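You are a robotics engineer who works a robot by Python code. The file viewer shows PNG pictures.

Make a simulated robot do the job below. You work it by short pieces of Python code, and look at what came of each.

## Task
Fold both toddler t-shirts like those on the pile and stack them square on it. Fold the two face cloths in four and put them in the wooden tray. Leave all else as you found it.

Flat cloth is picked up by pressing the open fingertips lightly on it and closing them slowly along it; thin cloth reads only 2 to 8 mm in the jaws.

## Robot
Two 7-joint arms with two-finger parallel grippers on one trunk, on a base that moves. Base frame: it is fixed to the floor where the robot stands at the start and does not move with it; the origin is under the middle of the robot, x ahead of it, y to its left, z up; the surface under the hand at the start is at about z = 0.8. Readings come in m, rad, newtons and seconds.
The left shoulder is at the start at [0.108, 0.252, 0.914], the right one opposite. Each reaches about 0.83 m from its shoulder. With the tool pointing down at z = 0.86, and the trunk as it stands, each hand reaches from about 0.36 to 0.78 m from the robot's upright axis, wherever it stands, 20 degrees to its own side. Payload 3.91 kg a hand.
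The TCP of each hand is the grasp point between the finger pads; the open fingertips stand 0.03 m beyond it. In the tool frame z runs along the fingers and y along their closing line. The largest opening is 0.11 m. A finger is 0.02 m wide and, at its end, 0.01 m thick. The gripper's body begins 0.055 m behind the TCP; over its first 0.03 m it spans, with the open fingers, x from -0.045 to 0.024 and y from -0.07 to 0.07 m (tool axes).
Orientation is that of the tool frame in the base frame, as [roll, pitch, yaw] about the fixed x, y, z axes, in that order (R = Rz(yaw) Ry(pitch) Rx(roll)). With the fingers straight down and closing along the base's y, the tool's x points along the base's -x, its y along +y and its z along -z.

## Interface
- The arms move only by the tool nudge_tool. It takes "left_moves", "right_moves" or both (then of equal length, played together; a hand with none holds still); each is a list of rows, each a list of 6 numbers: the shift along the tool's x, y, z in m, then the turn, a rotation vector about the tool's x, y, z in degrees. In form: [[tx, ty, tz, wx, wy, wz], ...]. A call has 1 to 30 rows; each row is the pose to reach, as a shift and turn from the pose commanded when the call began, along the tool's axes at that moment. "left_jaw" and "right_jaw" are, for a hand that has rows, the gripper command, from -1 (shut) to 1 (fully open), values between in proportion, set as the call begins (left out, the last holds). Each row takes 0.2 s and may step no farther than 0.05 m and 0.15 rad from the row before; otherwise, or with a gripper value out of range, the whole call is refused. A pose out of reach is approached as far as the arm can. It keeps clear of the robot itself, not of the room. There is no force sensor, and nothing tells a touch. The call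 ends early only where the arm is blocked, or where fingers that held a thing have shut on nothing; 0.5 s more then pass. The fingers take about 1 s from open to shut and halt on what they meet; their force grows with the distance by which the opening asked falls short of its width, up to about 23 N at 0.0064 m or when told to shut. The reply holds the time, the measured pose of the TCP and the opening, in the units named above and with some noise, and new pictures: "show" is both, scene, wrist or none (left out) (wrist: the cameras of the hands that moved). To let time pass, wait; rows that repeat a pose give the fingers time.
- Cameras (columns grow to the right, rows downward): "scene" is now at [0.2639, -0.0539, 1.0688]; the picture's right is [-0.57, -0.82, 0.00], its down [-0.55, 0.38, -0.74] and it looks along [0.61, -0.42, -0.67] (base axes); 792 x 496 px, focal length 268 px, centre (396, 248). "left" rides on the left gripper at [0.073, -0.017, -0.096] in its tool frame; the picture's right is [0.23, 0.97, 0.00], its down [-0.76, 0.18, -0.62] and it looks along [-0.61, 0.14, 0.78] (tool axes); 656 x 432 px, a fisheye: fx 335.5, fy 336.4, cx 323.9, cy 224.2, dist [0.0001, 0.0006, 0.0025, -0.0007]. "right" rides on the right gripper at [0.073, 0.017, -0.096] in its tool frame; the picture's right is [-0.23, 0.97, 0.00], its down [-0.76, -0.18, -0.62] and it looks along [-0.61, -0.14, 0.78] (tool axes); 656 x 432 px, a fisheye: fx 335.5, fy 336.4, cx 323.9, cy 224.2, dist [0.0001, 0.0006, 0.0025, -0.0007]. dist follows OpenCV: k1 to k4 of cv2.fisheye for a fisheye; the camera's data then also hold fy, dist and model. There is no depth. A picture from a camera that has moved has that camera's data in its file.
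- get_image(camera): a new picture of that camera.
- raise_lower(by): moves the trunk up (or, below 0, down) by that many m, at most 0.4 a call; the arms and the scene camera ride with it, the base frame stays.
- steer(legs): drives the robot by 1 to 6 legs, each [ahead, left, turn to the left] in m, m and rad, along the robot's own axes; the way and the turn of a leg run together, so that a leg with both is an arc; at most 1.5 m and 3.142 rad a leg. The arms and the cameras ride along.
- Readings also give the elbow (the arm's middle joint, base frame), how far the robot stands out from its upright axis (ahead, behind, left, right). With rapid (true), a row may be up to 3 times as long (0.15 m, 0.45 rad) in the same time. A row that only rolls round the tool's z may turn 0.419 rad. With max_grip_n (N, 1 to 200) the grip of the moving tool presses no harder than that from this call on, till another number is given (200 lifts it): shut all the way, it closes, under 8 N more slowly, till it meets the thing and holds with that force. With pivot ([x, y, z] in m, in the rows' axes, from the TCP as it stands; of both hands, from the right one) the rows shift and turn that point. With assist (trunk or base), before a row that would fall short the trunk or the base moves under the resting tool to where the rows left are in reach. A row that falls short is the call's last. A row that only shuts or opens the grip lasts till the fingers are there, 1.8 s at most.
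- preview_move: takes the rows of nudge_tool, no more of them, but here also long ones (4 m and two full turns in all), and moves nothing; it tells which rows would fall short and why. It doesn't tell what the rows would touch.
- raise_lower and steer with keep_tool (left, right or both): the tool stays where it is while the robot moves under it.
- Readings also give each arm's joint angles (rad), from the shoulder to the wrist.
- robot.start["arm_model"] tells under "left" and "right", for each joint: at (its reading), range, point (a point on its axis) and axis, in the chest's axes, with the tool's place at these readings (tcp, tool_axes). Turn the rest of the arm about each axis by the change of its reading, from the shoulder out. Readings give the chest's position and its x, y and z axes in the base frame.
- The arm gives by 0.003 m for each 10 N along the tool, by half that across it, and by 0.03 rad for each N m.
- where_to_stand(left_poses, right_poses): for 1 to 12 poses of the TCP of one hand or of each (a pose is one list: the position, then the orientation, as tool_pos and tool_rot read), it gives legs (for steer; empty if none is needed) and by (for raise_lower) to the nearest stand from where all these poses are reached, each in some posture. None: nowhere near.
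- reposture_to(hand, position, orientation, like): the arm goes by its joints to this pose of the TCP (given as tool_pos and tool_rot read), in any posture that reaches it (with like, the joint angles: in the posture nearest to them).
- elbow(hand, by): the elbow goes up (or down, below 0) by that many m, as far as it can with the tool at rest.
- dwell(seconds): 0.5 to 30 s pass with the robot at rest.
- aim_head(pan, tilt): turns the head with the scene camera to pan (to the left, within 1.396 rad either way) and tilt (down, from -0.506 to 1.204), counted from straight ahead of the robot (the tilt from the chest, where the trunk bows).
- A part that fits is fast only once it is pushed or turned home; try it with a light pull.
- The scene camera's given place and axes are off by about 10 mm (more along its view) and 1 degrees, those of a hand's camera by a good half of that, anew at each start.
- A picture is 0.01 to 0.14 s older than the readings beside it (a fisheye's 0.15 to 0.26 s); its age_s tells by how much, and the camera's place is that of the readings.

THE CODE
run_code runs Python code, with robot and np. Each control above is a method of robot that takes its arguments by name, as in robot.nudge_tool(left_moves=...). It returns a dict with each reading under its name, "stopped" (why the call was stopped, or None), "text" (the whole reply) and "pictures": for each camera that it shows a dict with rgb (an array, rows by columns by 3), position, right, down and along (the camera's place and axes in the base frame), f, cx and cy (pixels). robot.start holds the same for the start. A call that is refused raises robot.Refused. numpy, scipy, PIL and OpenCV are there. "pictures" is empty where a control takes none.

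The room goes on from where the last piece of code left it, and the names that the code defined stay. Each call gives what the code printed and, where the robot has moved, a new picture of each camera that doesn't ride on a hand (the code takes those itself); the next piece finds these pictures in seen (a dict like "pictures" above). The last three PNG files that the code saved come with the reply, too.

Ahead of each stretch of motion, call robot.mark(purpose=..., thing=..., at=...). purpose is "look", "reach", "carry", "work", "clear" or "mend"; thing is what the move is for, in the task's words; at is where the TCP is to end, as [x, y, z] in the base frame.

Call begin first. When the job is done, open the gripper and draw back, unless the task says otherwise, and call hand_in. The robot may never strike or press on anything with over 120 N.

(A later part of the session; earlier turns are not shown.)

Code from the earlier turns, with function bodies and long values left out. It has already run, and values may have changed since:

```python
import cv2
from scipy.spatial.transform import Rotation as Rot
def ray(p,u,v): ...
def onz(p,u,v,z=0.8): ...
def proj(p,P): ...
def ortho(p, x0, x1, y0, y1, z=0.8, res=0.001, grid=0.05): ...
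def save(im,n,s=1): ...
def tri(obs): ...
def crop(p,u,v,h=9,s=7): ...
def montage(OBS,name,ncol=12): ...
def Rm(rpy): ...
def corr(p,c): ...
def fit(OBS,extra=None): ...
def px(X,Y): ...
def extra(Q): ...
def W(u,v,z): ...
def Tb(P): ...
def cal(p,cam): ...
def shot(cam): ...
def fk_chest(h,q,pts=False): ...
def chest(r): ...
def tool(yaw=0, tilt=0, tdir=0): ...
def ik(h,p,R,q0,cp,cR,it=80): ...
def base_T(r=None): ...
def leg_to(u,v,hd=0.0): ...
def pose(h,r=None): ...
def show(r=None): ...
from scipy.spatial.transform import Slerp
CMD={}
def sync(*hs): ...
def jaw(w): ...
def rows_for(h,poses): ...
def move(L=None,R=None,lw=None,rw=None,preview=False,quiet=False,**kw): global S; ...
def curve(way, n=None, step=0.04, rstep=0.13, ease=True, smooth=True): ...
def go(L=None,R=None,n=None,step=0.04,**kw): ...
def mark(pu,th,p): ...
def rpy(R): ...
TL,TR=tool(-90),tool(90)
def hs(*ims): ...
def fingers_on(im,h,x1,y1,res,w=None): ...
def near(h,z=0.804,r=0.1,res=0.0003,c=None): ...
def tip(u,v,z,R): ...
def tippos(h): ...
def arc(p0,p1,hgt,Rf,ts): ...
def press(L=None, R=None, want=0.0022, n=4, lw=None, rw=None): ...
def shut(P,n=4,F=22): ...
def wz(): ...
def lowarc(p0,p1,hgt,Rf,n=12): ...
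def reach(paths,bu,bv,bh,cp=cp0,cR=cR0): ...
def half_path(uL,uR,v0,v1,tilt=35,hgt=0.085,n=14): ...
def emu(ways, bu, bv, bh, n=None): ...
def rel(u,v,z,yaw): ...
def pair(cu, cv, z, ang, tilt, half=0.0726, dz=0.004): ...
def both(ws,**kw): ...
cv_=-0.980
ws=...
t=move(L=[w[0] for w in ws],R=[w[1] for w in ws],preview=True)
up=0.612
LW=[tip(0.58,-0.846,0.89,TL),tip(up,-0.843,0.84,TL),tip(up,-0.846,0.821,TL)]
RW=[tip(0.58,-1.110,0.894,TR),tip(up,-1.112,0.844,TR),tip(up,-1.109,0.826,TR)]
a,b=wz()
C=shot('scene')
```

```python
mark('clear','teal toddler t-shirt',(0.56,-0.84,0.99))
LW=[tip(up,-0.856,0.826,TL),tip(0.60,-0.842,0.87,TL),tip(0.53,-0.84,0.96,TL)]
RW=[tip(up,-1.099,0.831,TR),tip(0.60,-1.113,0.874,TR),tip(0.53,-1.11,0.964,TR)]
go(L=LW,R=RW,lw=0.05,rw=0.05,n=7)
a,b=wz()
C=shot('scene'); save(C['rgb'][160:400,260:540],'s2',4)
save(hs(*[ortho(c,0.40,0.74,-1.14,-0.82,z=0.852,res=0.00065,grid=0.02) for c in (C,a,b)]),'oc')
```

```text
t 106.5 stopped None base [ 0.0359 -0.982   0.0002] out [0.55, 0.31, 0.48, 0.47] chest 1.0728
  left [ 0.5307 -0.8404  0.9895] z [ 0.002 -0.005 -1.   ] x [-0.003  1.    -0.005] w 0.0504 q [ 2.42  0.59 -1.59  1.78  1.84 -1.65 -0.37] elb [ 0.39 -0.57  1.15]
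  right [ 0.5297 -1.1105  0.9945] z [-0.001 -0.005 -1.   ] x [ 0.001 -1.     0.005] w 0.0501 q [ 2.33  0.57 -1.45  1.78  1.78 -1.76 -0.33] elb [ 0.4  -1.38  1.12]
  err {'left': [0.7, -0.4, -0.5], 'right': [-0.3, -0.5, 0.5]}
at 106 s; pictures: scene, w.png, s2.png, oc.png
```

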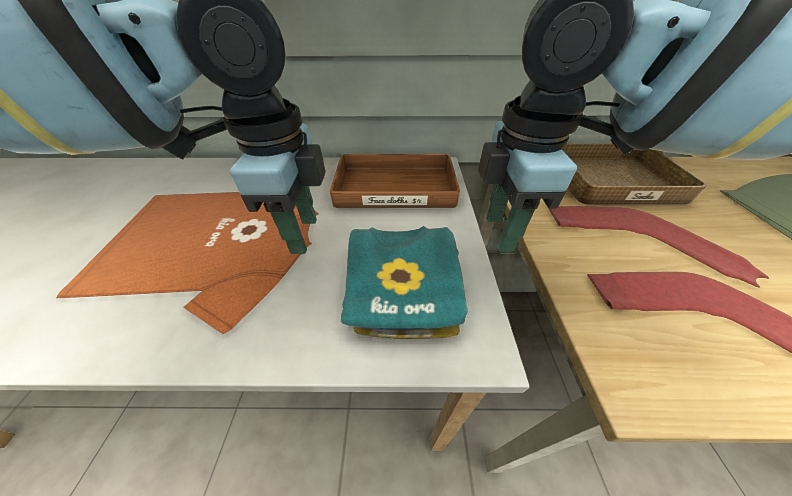

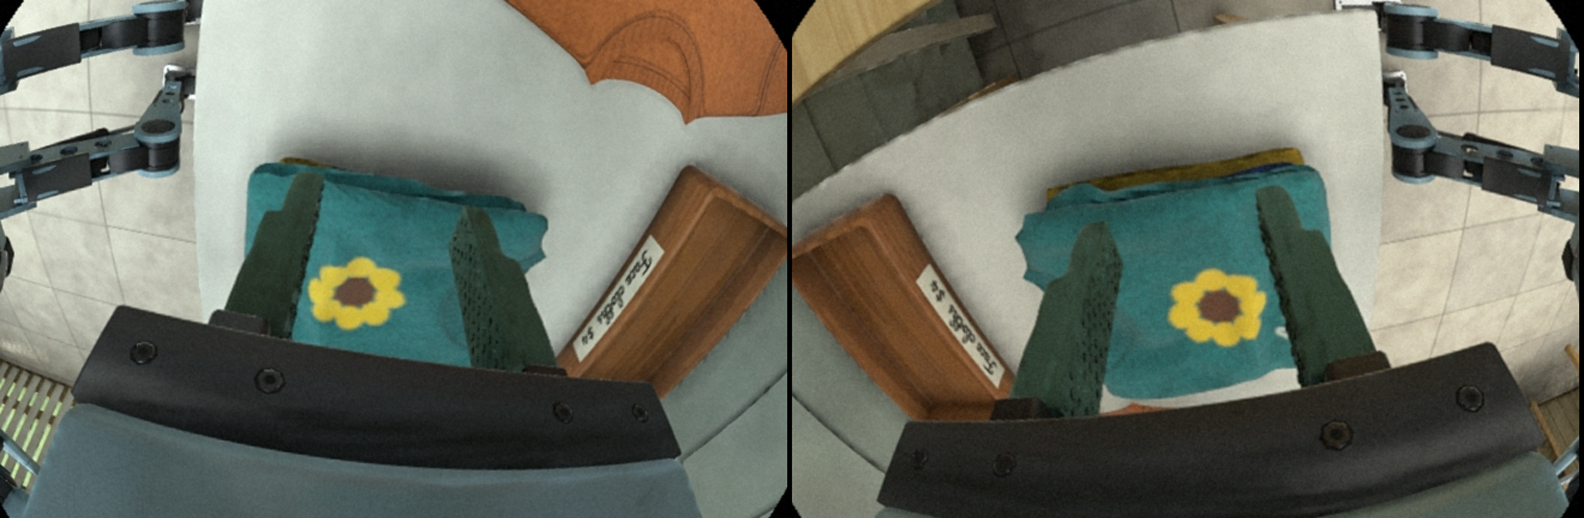

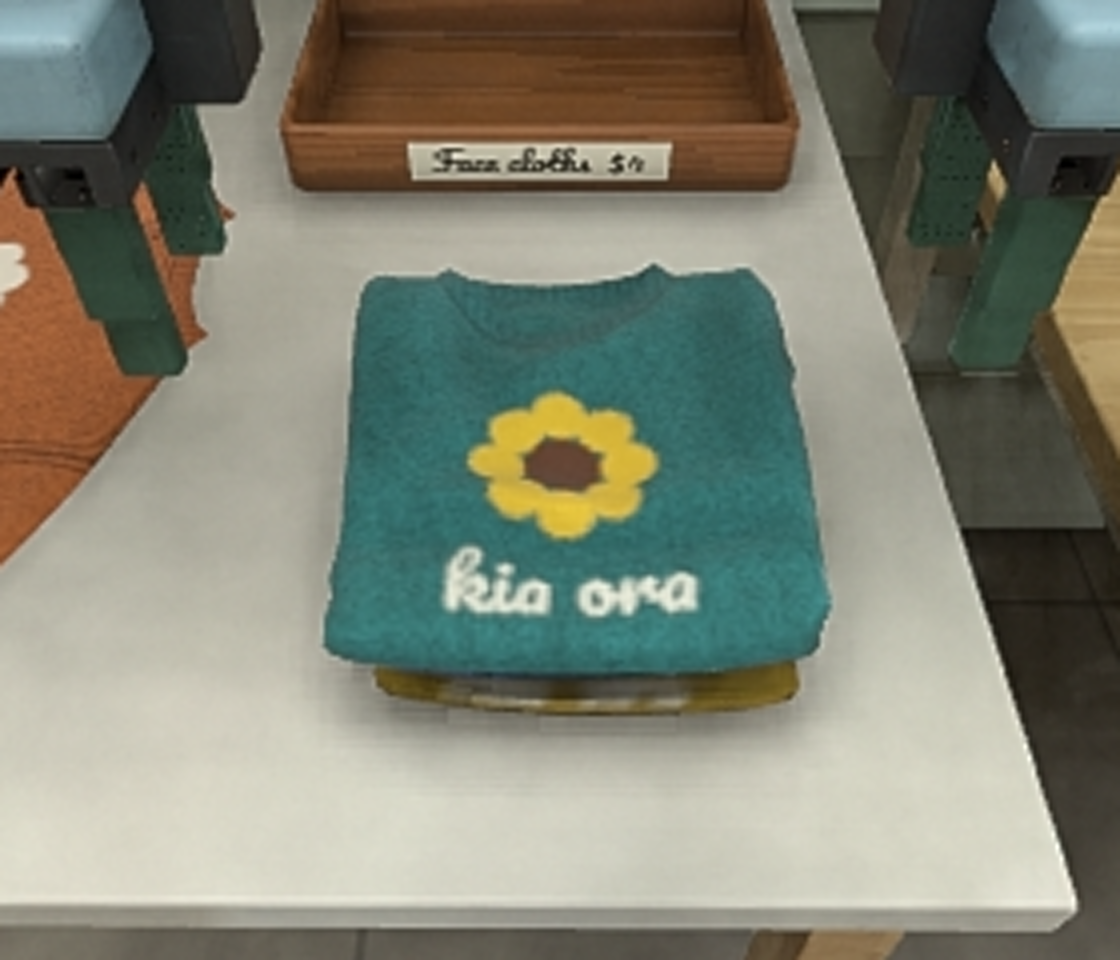

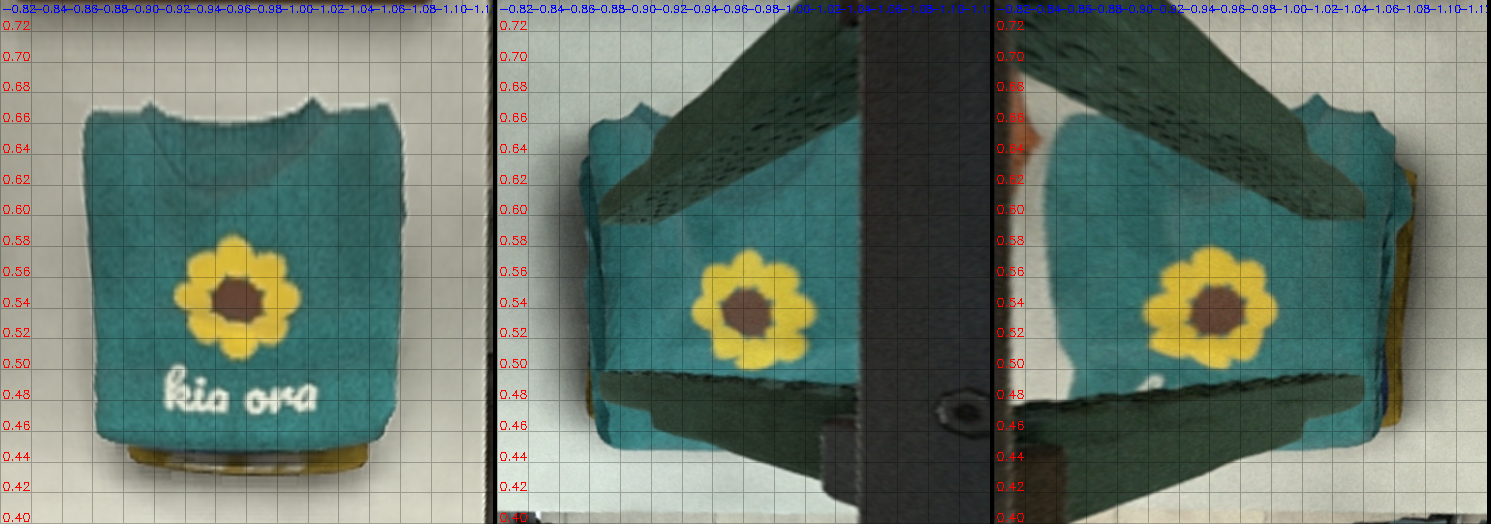

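```python
mark('reach','orange toddler t-shirt',(0.967,-0.648,0.85))
S=robot.steer(legs=[leg_to(0.26,-0.45,0)]); sync(); show()
C=shot('scene'); save(ortho(C,0.42,1.05,-0.85,-0.2,z=0.804,res=0.0006,grid=0.02),'oc')
LW=[((0.851,-0.334,0.85),TL)]; RW=[((0.967,-0.648,0.853),TR)]
t=go(L=LW,R=RW,preview=True)
if 'every row' in t:
    go(L=LW,R=RW,lw=0.032,rw=0.032)
    a=shot('left'); b=shot('right'); save(hs(near('left',c=a),near('right',c=b)),'wo')
```

```text
t 111.6 stopped None base [ 0.2516 -0.4339 -0.0038] out [0.55, 0.31, 0.48, 0.47] chest 1.0729
  left [ 0.7508 -0.2937  0.9892] z [ 0.    -0.005 -1.   ] x [ 0.004  1.    -0.005] w 0.0504 q [ 2.42  0.59 -1.59  1.78  1.84 -1.65 -0.37] elb [ 0.61 -0.02  1.14]
  right [ 0.7478 -0.5629  0.9941] z [-0.002 -0.006 -1.   ] x [-0.005 -1.     0.006] w 0.0501 q [ 2.33  0.57 -1.45  1.77  1.78 -1.76 -0.34] elb [ 0.62 -0.84  1.12]
PREVIEW every row is in reach
t 114.6 stopped None base [ 0.2515 -0.4341 -0.0038] out [0.77, 0.31, 0.41, 0.33] chest 1.0733
  left [ 0.8497 -0.334   0.8503] z [ 0.002 -0.003 -1.   ] x [ 0.006  1.    -0.003] w 0.0324 q [ 2.17  0.34 -1.7   1.33  1.63 -1.46 -0.59] elb [ 0.66 -0.1   1.07]
  right [ 0.9663 -0.6482  0.8527] z [-0.001 -0.    -1.   ] x [ 0.002 -1.     0.   ] w 0.0322 q [ 2.09  0.15 -1.54  0.44  1.53 -1.55 -1.29] elb [ 0.66 -0.71  1.05]
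  err {'left': [-1.3, -0.0, 0.3], 'right': [-0.7, -0.2, -0.3]}
at 115 s; pictures: scene, oc.png, wo.png
```

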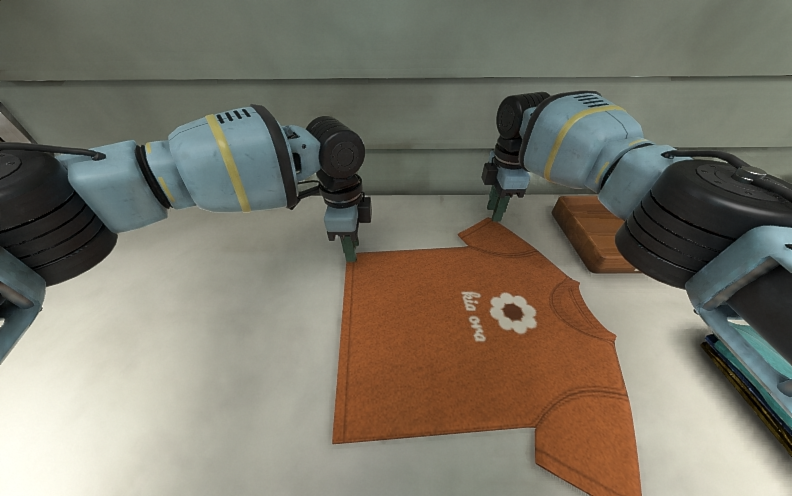

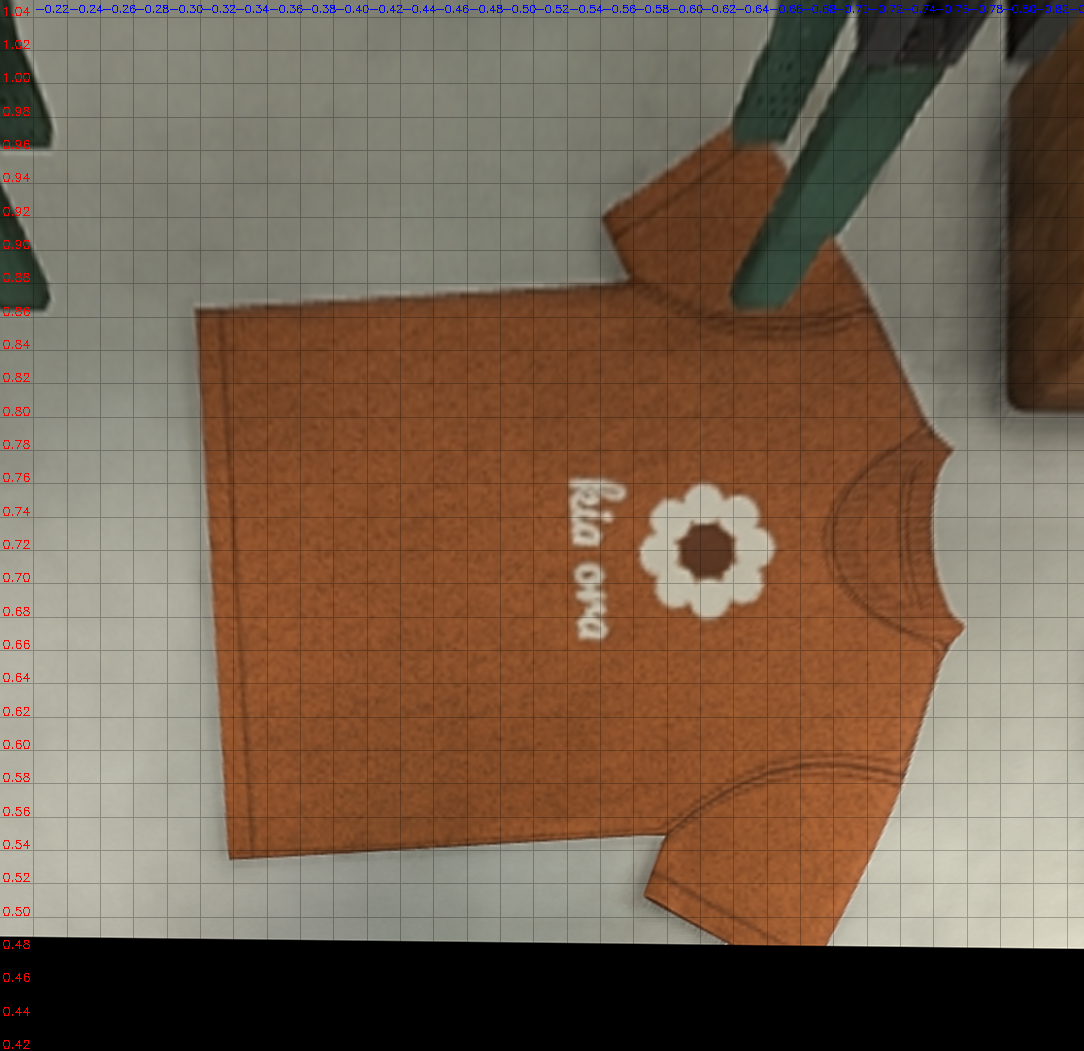

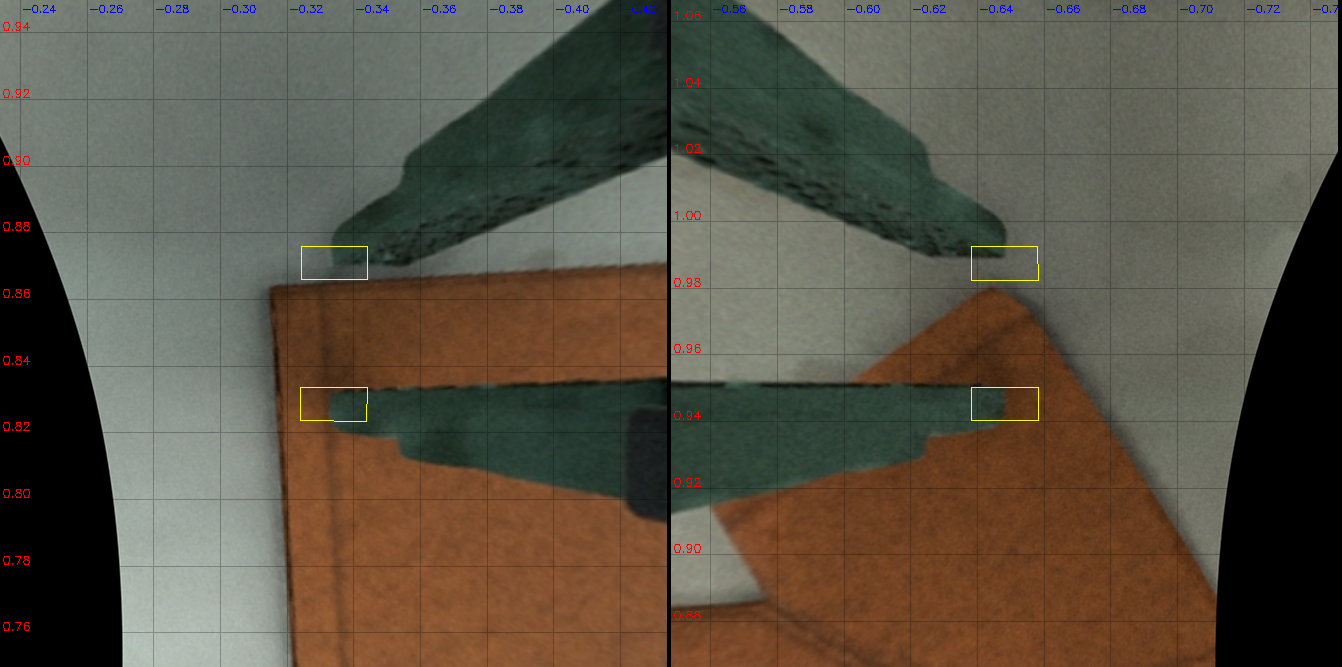

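```python
P=press(L=((0.854,-0.332,0.827),TL),R=((0.967,-0.646,0.831),TR))
shut(P)
a,b=wz()
def hang(u,z,tilt,dv=0.08,da=0.096,zl=None,ul=None):
    # right hand (sleeve) at u,z; left hand (hem corner) da lower
    return (tip(u if ul is None else ul,-0.329+dv,(z-da-0.004) if zl is None else zl,tool(-90,tilt,0)),tip(u,-0.650+dv,z,tool(90,tilt,0)))
UP=[(tip(0.855,-0.328,0.83,tool(-90,4,0)),tip(0.945,-0.644,0.875,tool(90,8,0))),
    hang(0.91,0.99,20,0.025,ul=0.88,zl=0.90),hang(0.91,1.12,35,0.05),hang(0.935,1.24,48,0.07),hang(0.965,1.312,56,0.08)]
both(UP,preview=True)
```

```text
err {'left': [-0.6, -0.7, 2.5], 'right': [-0.6, -0.7, 1.1]}
contact z {'left': np.float64(0.8295), 'right': np.float64(0.8321)}
t 117.5 stopped None base [ 0.2515 -0.4341 -0.0038] out [0.77, 0.31, 0.41, 0.32] chest 1.0733
  left [ 0.8528 -0.3328  0.8296] z [ 0.002 -0.    -1.   ] x [ 0.004  1.    -0.   ] w 0.0044 q [ 2.14  0.33 -1.73  1.3   1.62 -1.43 -0.61] elb [ 0.66 -0.1   1.06]
  right [ 0.9658 -0.6465  0.8321] z [-0.002  0.002 -1.   ] x [ 0.    -1.    -0.002] w 0.0023 q [ 2.06  0.13 -1.53  0.39  1.52 -1.52 -1.31] elb [ 0.66 -0.7   1.04]
  err {'left': [-1.2, -0.8, 2.3], 'right': [-1.2, -0.5, 2.2]}
PREVIEW every row is in reach
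at 117 s; pictures: scene, w.png
```

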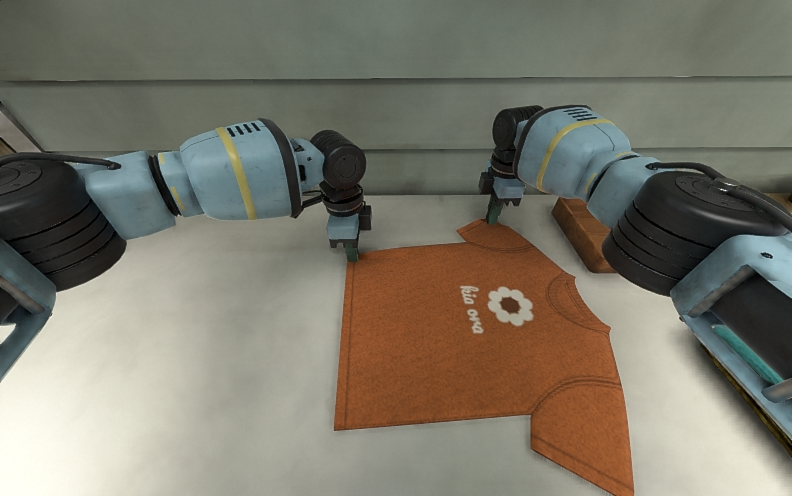

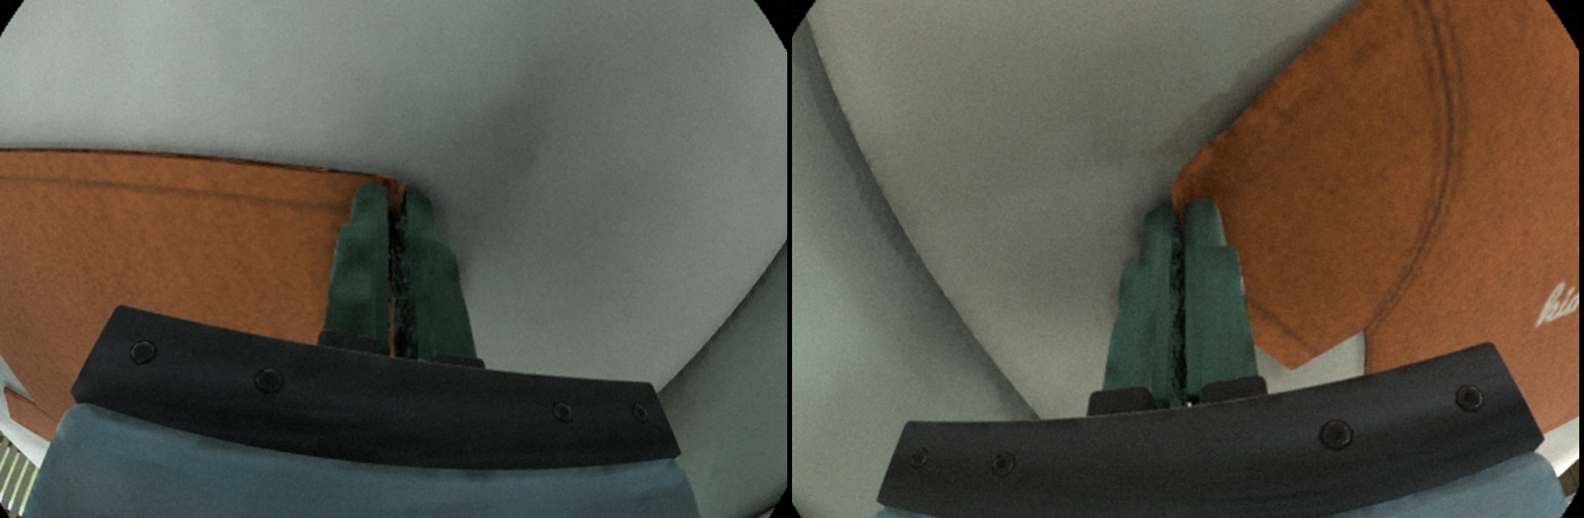

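```python
from scipy.interpolate import PchipInterpolator
def both(ws,n=None,step=0.04,rstep=0.13,**kw):
    ways=[[CMD[h]]+[w[i] for w in ws] for i,h in enumerate(('left','right'))]
    Ps=[np.array([w[0] for w in way],float) for way in ways]; Rs=[Rot.from_matrix([w[1] for w in way]) for way in ways]
    d=np.max([np.maximum(np.linalg.norm(np.diff(P,axis=0),axis=1)/step,(R[:-1].inv()*R[1:]).magnitude()/rstep) for P,R in zip(Ps,Rs)],0)+1e-6
    s=np.r_[0,np.cumsum(d)]; n=n or int(np.ceil(s[-1]*1.1))+1
    w=np.ones(n)
    if n>2: w[0]=.6; w[-1]=.45
    t=np.minimum(np.cumsum(w)/w.sum()*s[-1],s[-1])
    c=[list(zip(PchipInterpolator(s,P)(t),Slerp(s,R)(t).as_matrix())) for P,R in zip(Ps,Rs)]
    return move(c[0],c[1],**kw)
t=both(UP,step=0.035,preview=True)
if 'every row' in t:
    mark('work','orange toddler t-shirt',(0.94,-0.57,1.33))
    both(UP,step=0.035)
    a,b=wz()
```

```text
PREVIEW every row is in reach
t 121.7 stopped None base [ 0.2515 -0.4341 -0.0038] out [0.72, 0.31, 0.46, 0.38] chest 1.0732
  left [ 0.9394 -0.2498  1.2298] z [ 0.832 -0.001 -0.555] x [-0.     1.    -0.002] w 0.0039 q [ 2.67  0.53 -1.56  1.39  1.22 -1.3  -0.66] elb [ 0.59 -0.04  1.22]
  right [ 0.9399 -0.5715  1.3287] z [ 0.83   0.002 -0.557] x [ 0.    -1.    -0.004] w 0.0023 q [ 2.74  0.26 -1.39  0.96  1.23 -1.43 -0.88] elb [ 0.6  -0.74  1.26]
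  err {'left': [-0.7, -0.8, 1.0], 'right': [-0.2, -1.5, -0.1]}
at 123 s; pictures: scene, w.png
```

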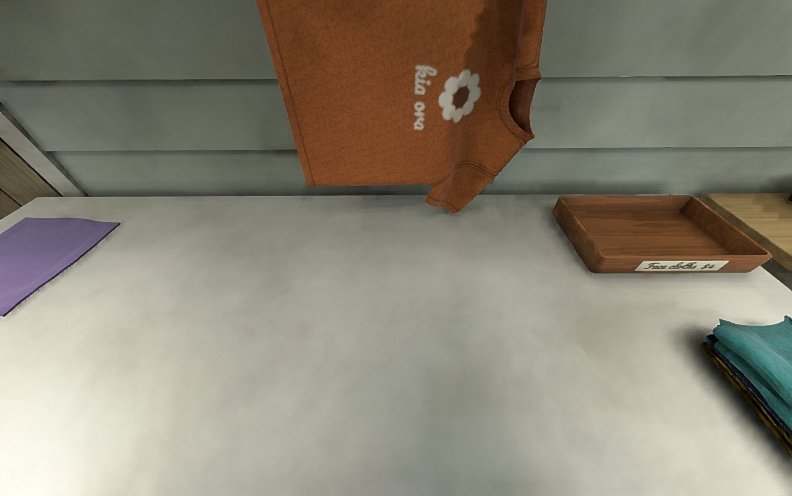

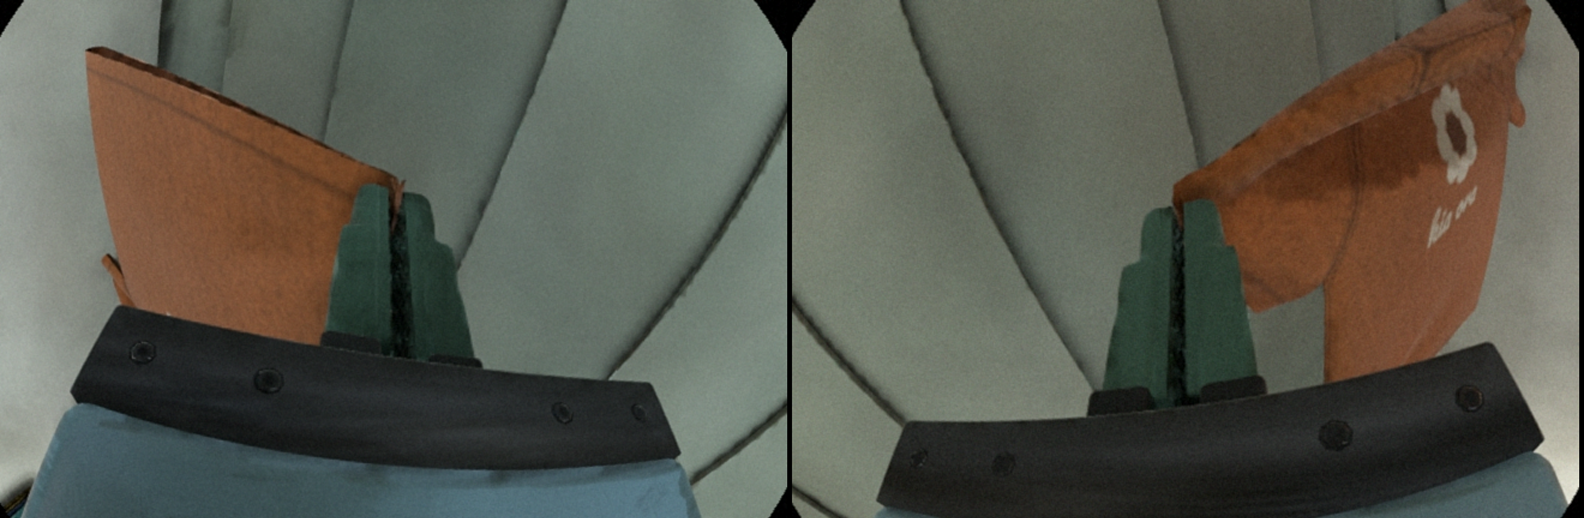

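```python
C=shot('scene')
print('hem',tri([(C,308,186),(a,73,42),(b,572,254)]))
print('cuff',tri([(C,427,201),(a,87,215),(b,607,104)]))
for uu in(0.93,0.95,0.97):
    d=ray(C,455,212); print(C['position']+d*(uu-C['position'][0])/d[0])
save(C['rgb'][0:230,240:580],'s2',4)
save(b['rgb'][0:300,300:656],'wz',3)
```

```text
hem (array([ 0.9527, -0.2392,  0.9166]), [[-2.1, -1.8], [-5.0, 1.1], [-1.0, -3.2]])
cuff (array([ 0.9565, -0.4851,  0.8722]), [[-2.7, -1.2], [-2.0, 1.4], [-0.4, -3.8]])
[ 0.93   -0.5497  0.8588]
[ 0.95   -0.5554  0.843 ]
[ 0.97   -0.5612  0.8272]
at 126 s; pictures: s2.png, wz.png
```

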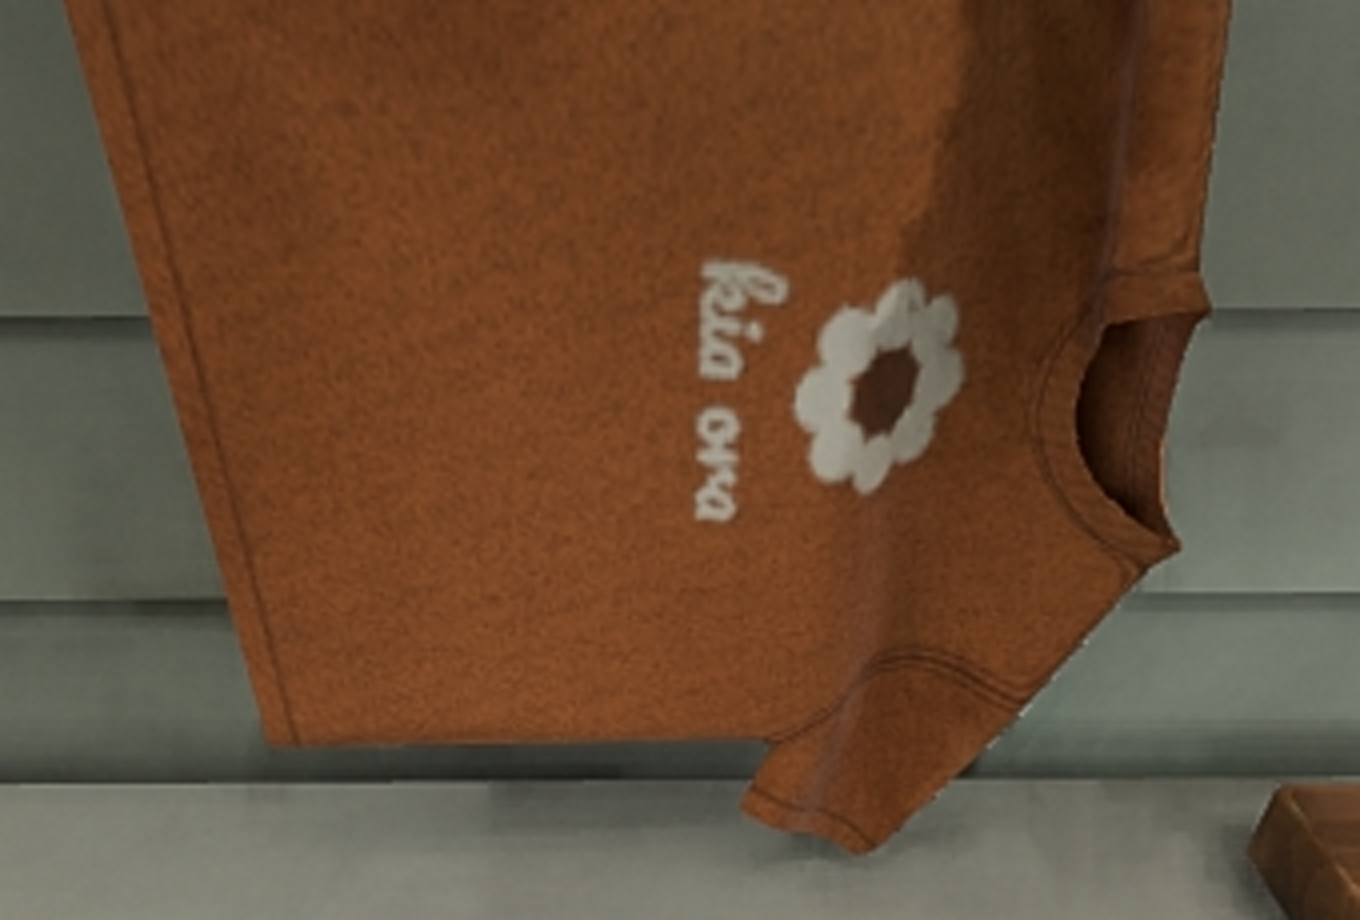

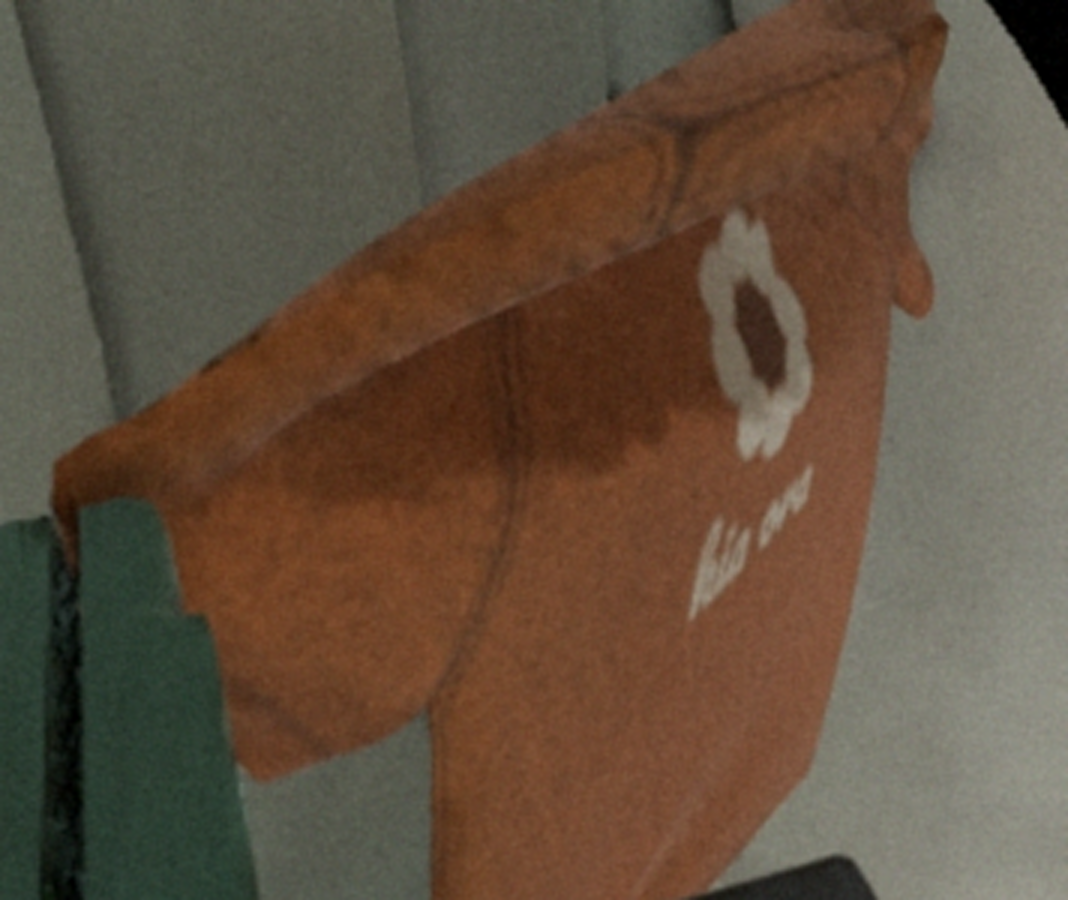

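```python
D1=[hang(0.985,1.29,55),hang(0.958,1.268,53),hang(0.915,1.243,50),hang(0.885,1.205,47),hang(0.84,1.178,44),hang(0.785,1.145,40)]
t=both(D1,step=0.025,preview=True)
if 'every row' in t:
    mark('work','orange toddler t-shirt',(0.57,-0.57,0.95))
    both(D1,step=0.025)
    a,b=wz()
```

```text
PREVIEW every row is in reach
t 128.6 stopped None base [ 0.2515 -0.4341 -0.0038] out [0.54, 0.31, 0.54, 0.49] chest 1.073
  left [ 0.7653 -0.2492  1.0688] z [ 0.644  0.002 -0.765] x [-0.     1.     0.002] w 0.0039 q [ 2.62  0.82 -1.61  2.17  1.34 -1.49 -0.21] elb [0.55 0.04 1.18]
  right [ 0.766  -0.5708  1.1675] z [ 0.647 -0.003 -0.763] x [-0.004 -1.     0.   ] w 0.0023 q [ 2.65  0.62 -1.38  1.92  1.46 -1.7  -0.29] elb [ 0.58 -0.85  1.21]
  err {'left': [-0.4, -0.2, 0.8], 'right': [0.3, -0.8, -0.5]}
at 129 s; pictures: scene, w.png
```

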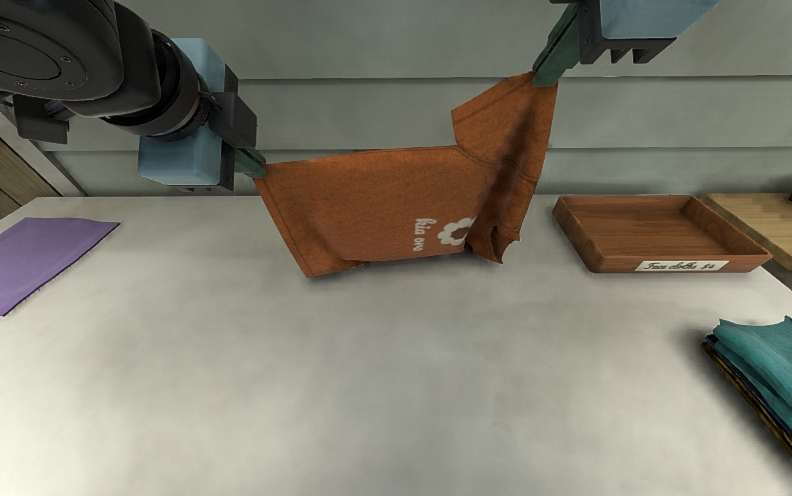

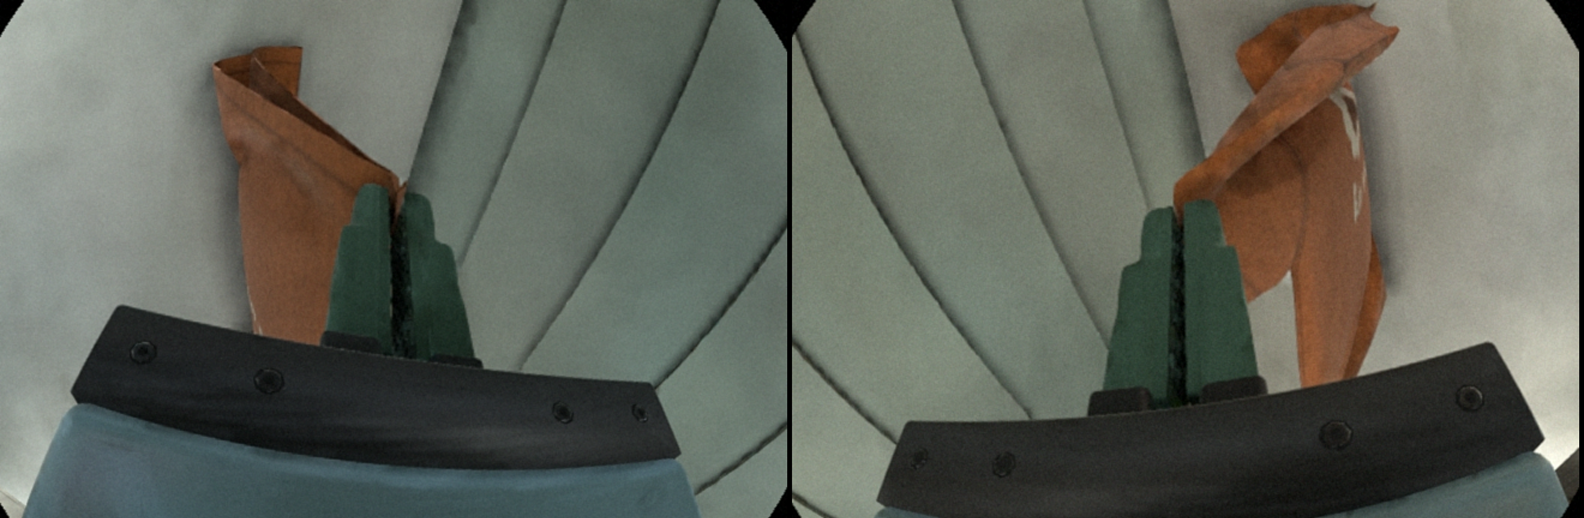

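```python
D2=[hang(0.73,1.10,26),hang(0.665,1.04,12),hang(0.61,0.985,-1)]
t=both(D2,step=0.025,preview=True)
if 'every row' in t:
    both(D2,step=0.025)
    a,b=wz()
    C=shot('scene'); save(ortho(C,0.48,1.02,-0.8,-0.15,z=0.804,res=0.0006,grid=0.02),'oc')
```

```text
PREVIEW every row is in reach
t 131.9 stopped None base [ 0.2515 -0.4341 -0.0038] out [0.43, 0.31, 0.55, 0.51] chest 1.0728
  left [ 0.6094 -0.2491  0.9155] z [-0.016  0.004 -1.   ] x [0.002 1.    0.004] w 0.0039 q [ 2.41  0.86 -1.7   2.39  1.77 -1.5  -0.07] elb [0.56 0.05 1.12]
  right [ 0.6103 -0.5705  1.0143] z [-0.018  0.002 -1.   ] x [-0.004 -1.    -0.002] w 0.0023 q [ 2.44  0.7  -1.4   2.23  2.   -1.71  0.02] elb [ 0.59 -0.87  1.15]
  err {'left': [-1.1, -0.1, 0.5], 'right': [-0.3, -0.5, -0.7]}
at 132 s; pictures: scene, w.png, oc.png
```

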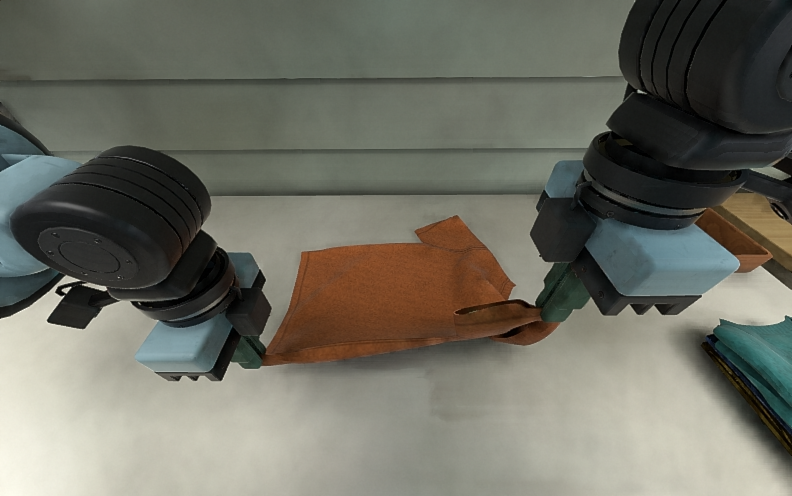

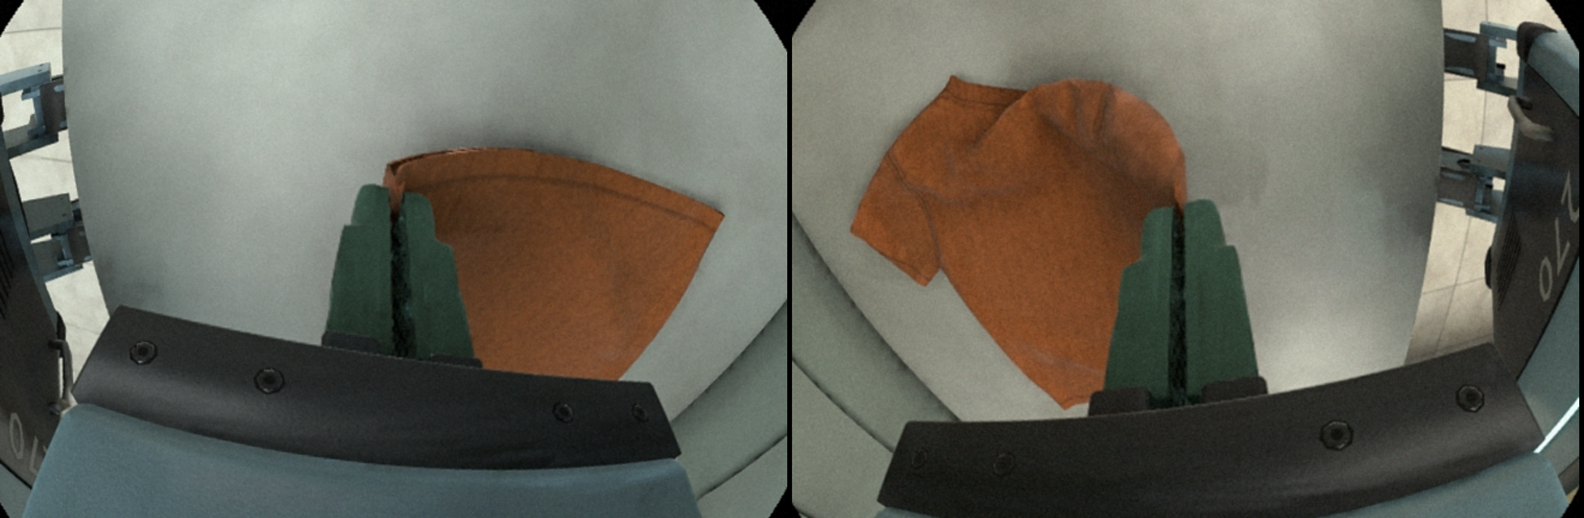

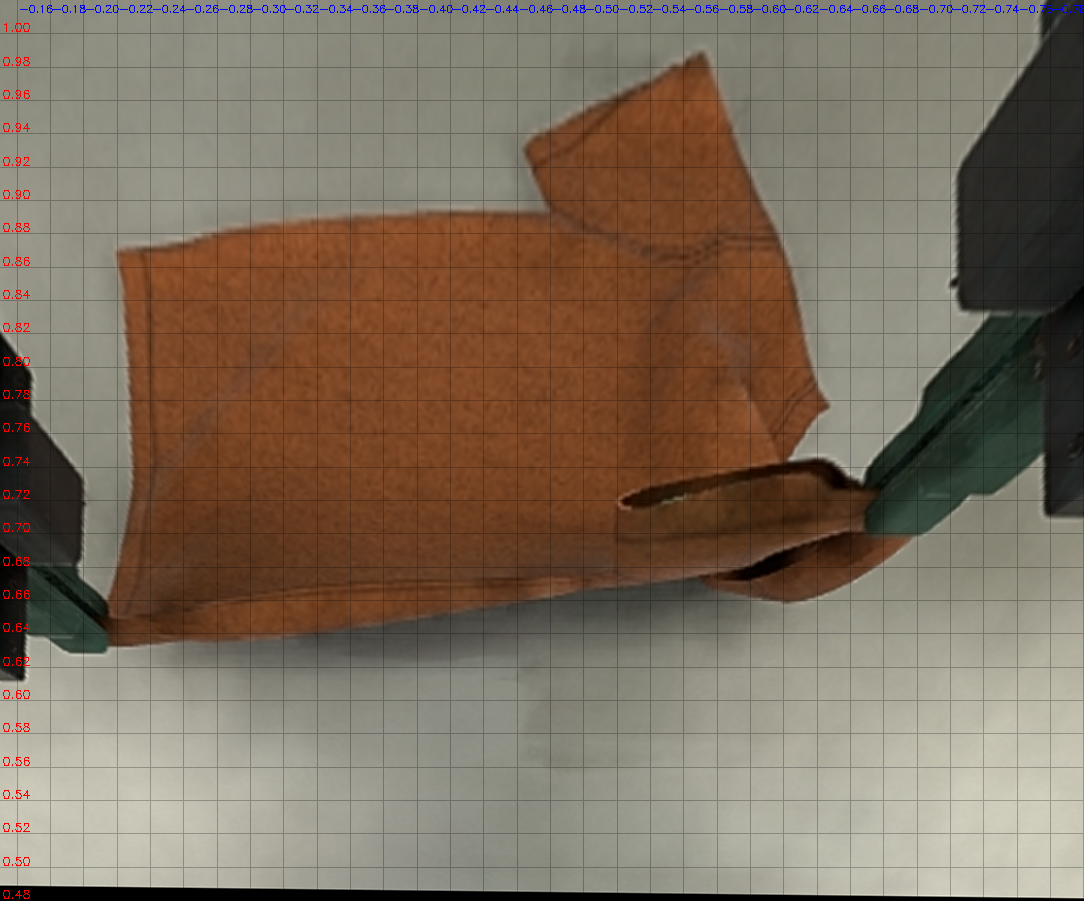

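```python
save(C['rgb'][200:370,390:600],'s2',6)
save(b['rgb'][40:350,30:400],'wz',3.5)
save(ortho(b,0.5,1.02,-0.8,-0.35,z=0.804,res=0.0006,grid=0.02),'ob')
```

```text
at 132 s; pictures: s2.png, wz.png, ob.png
```

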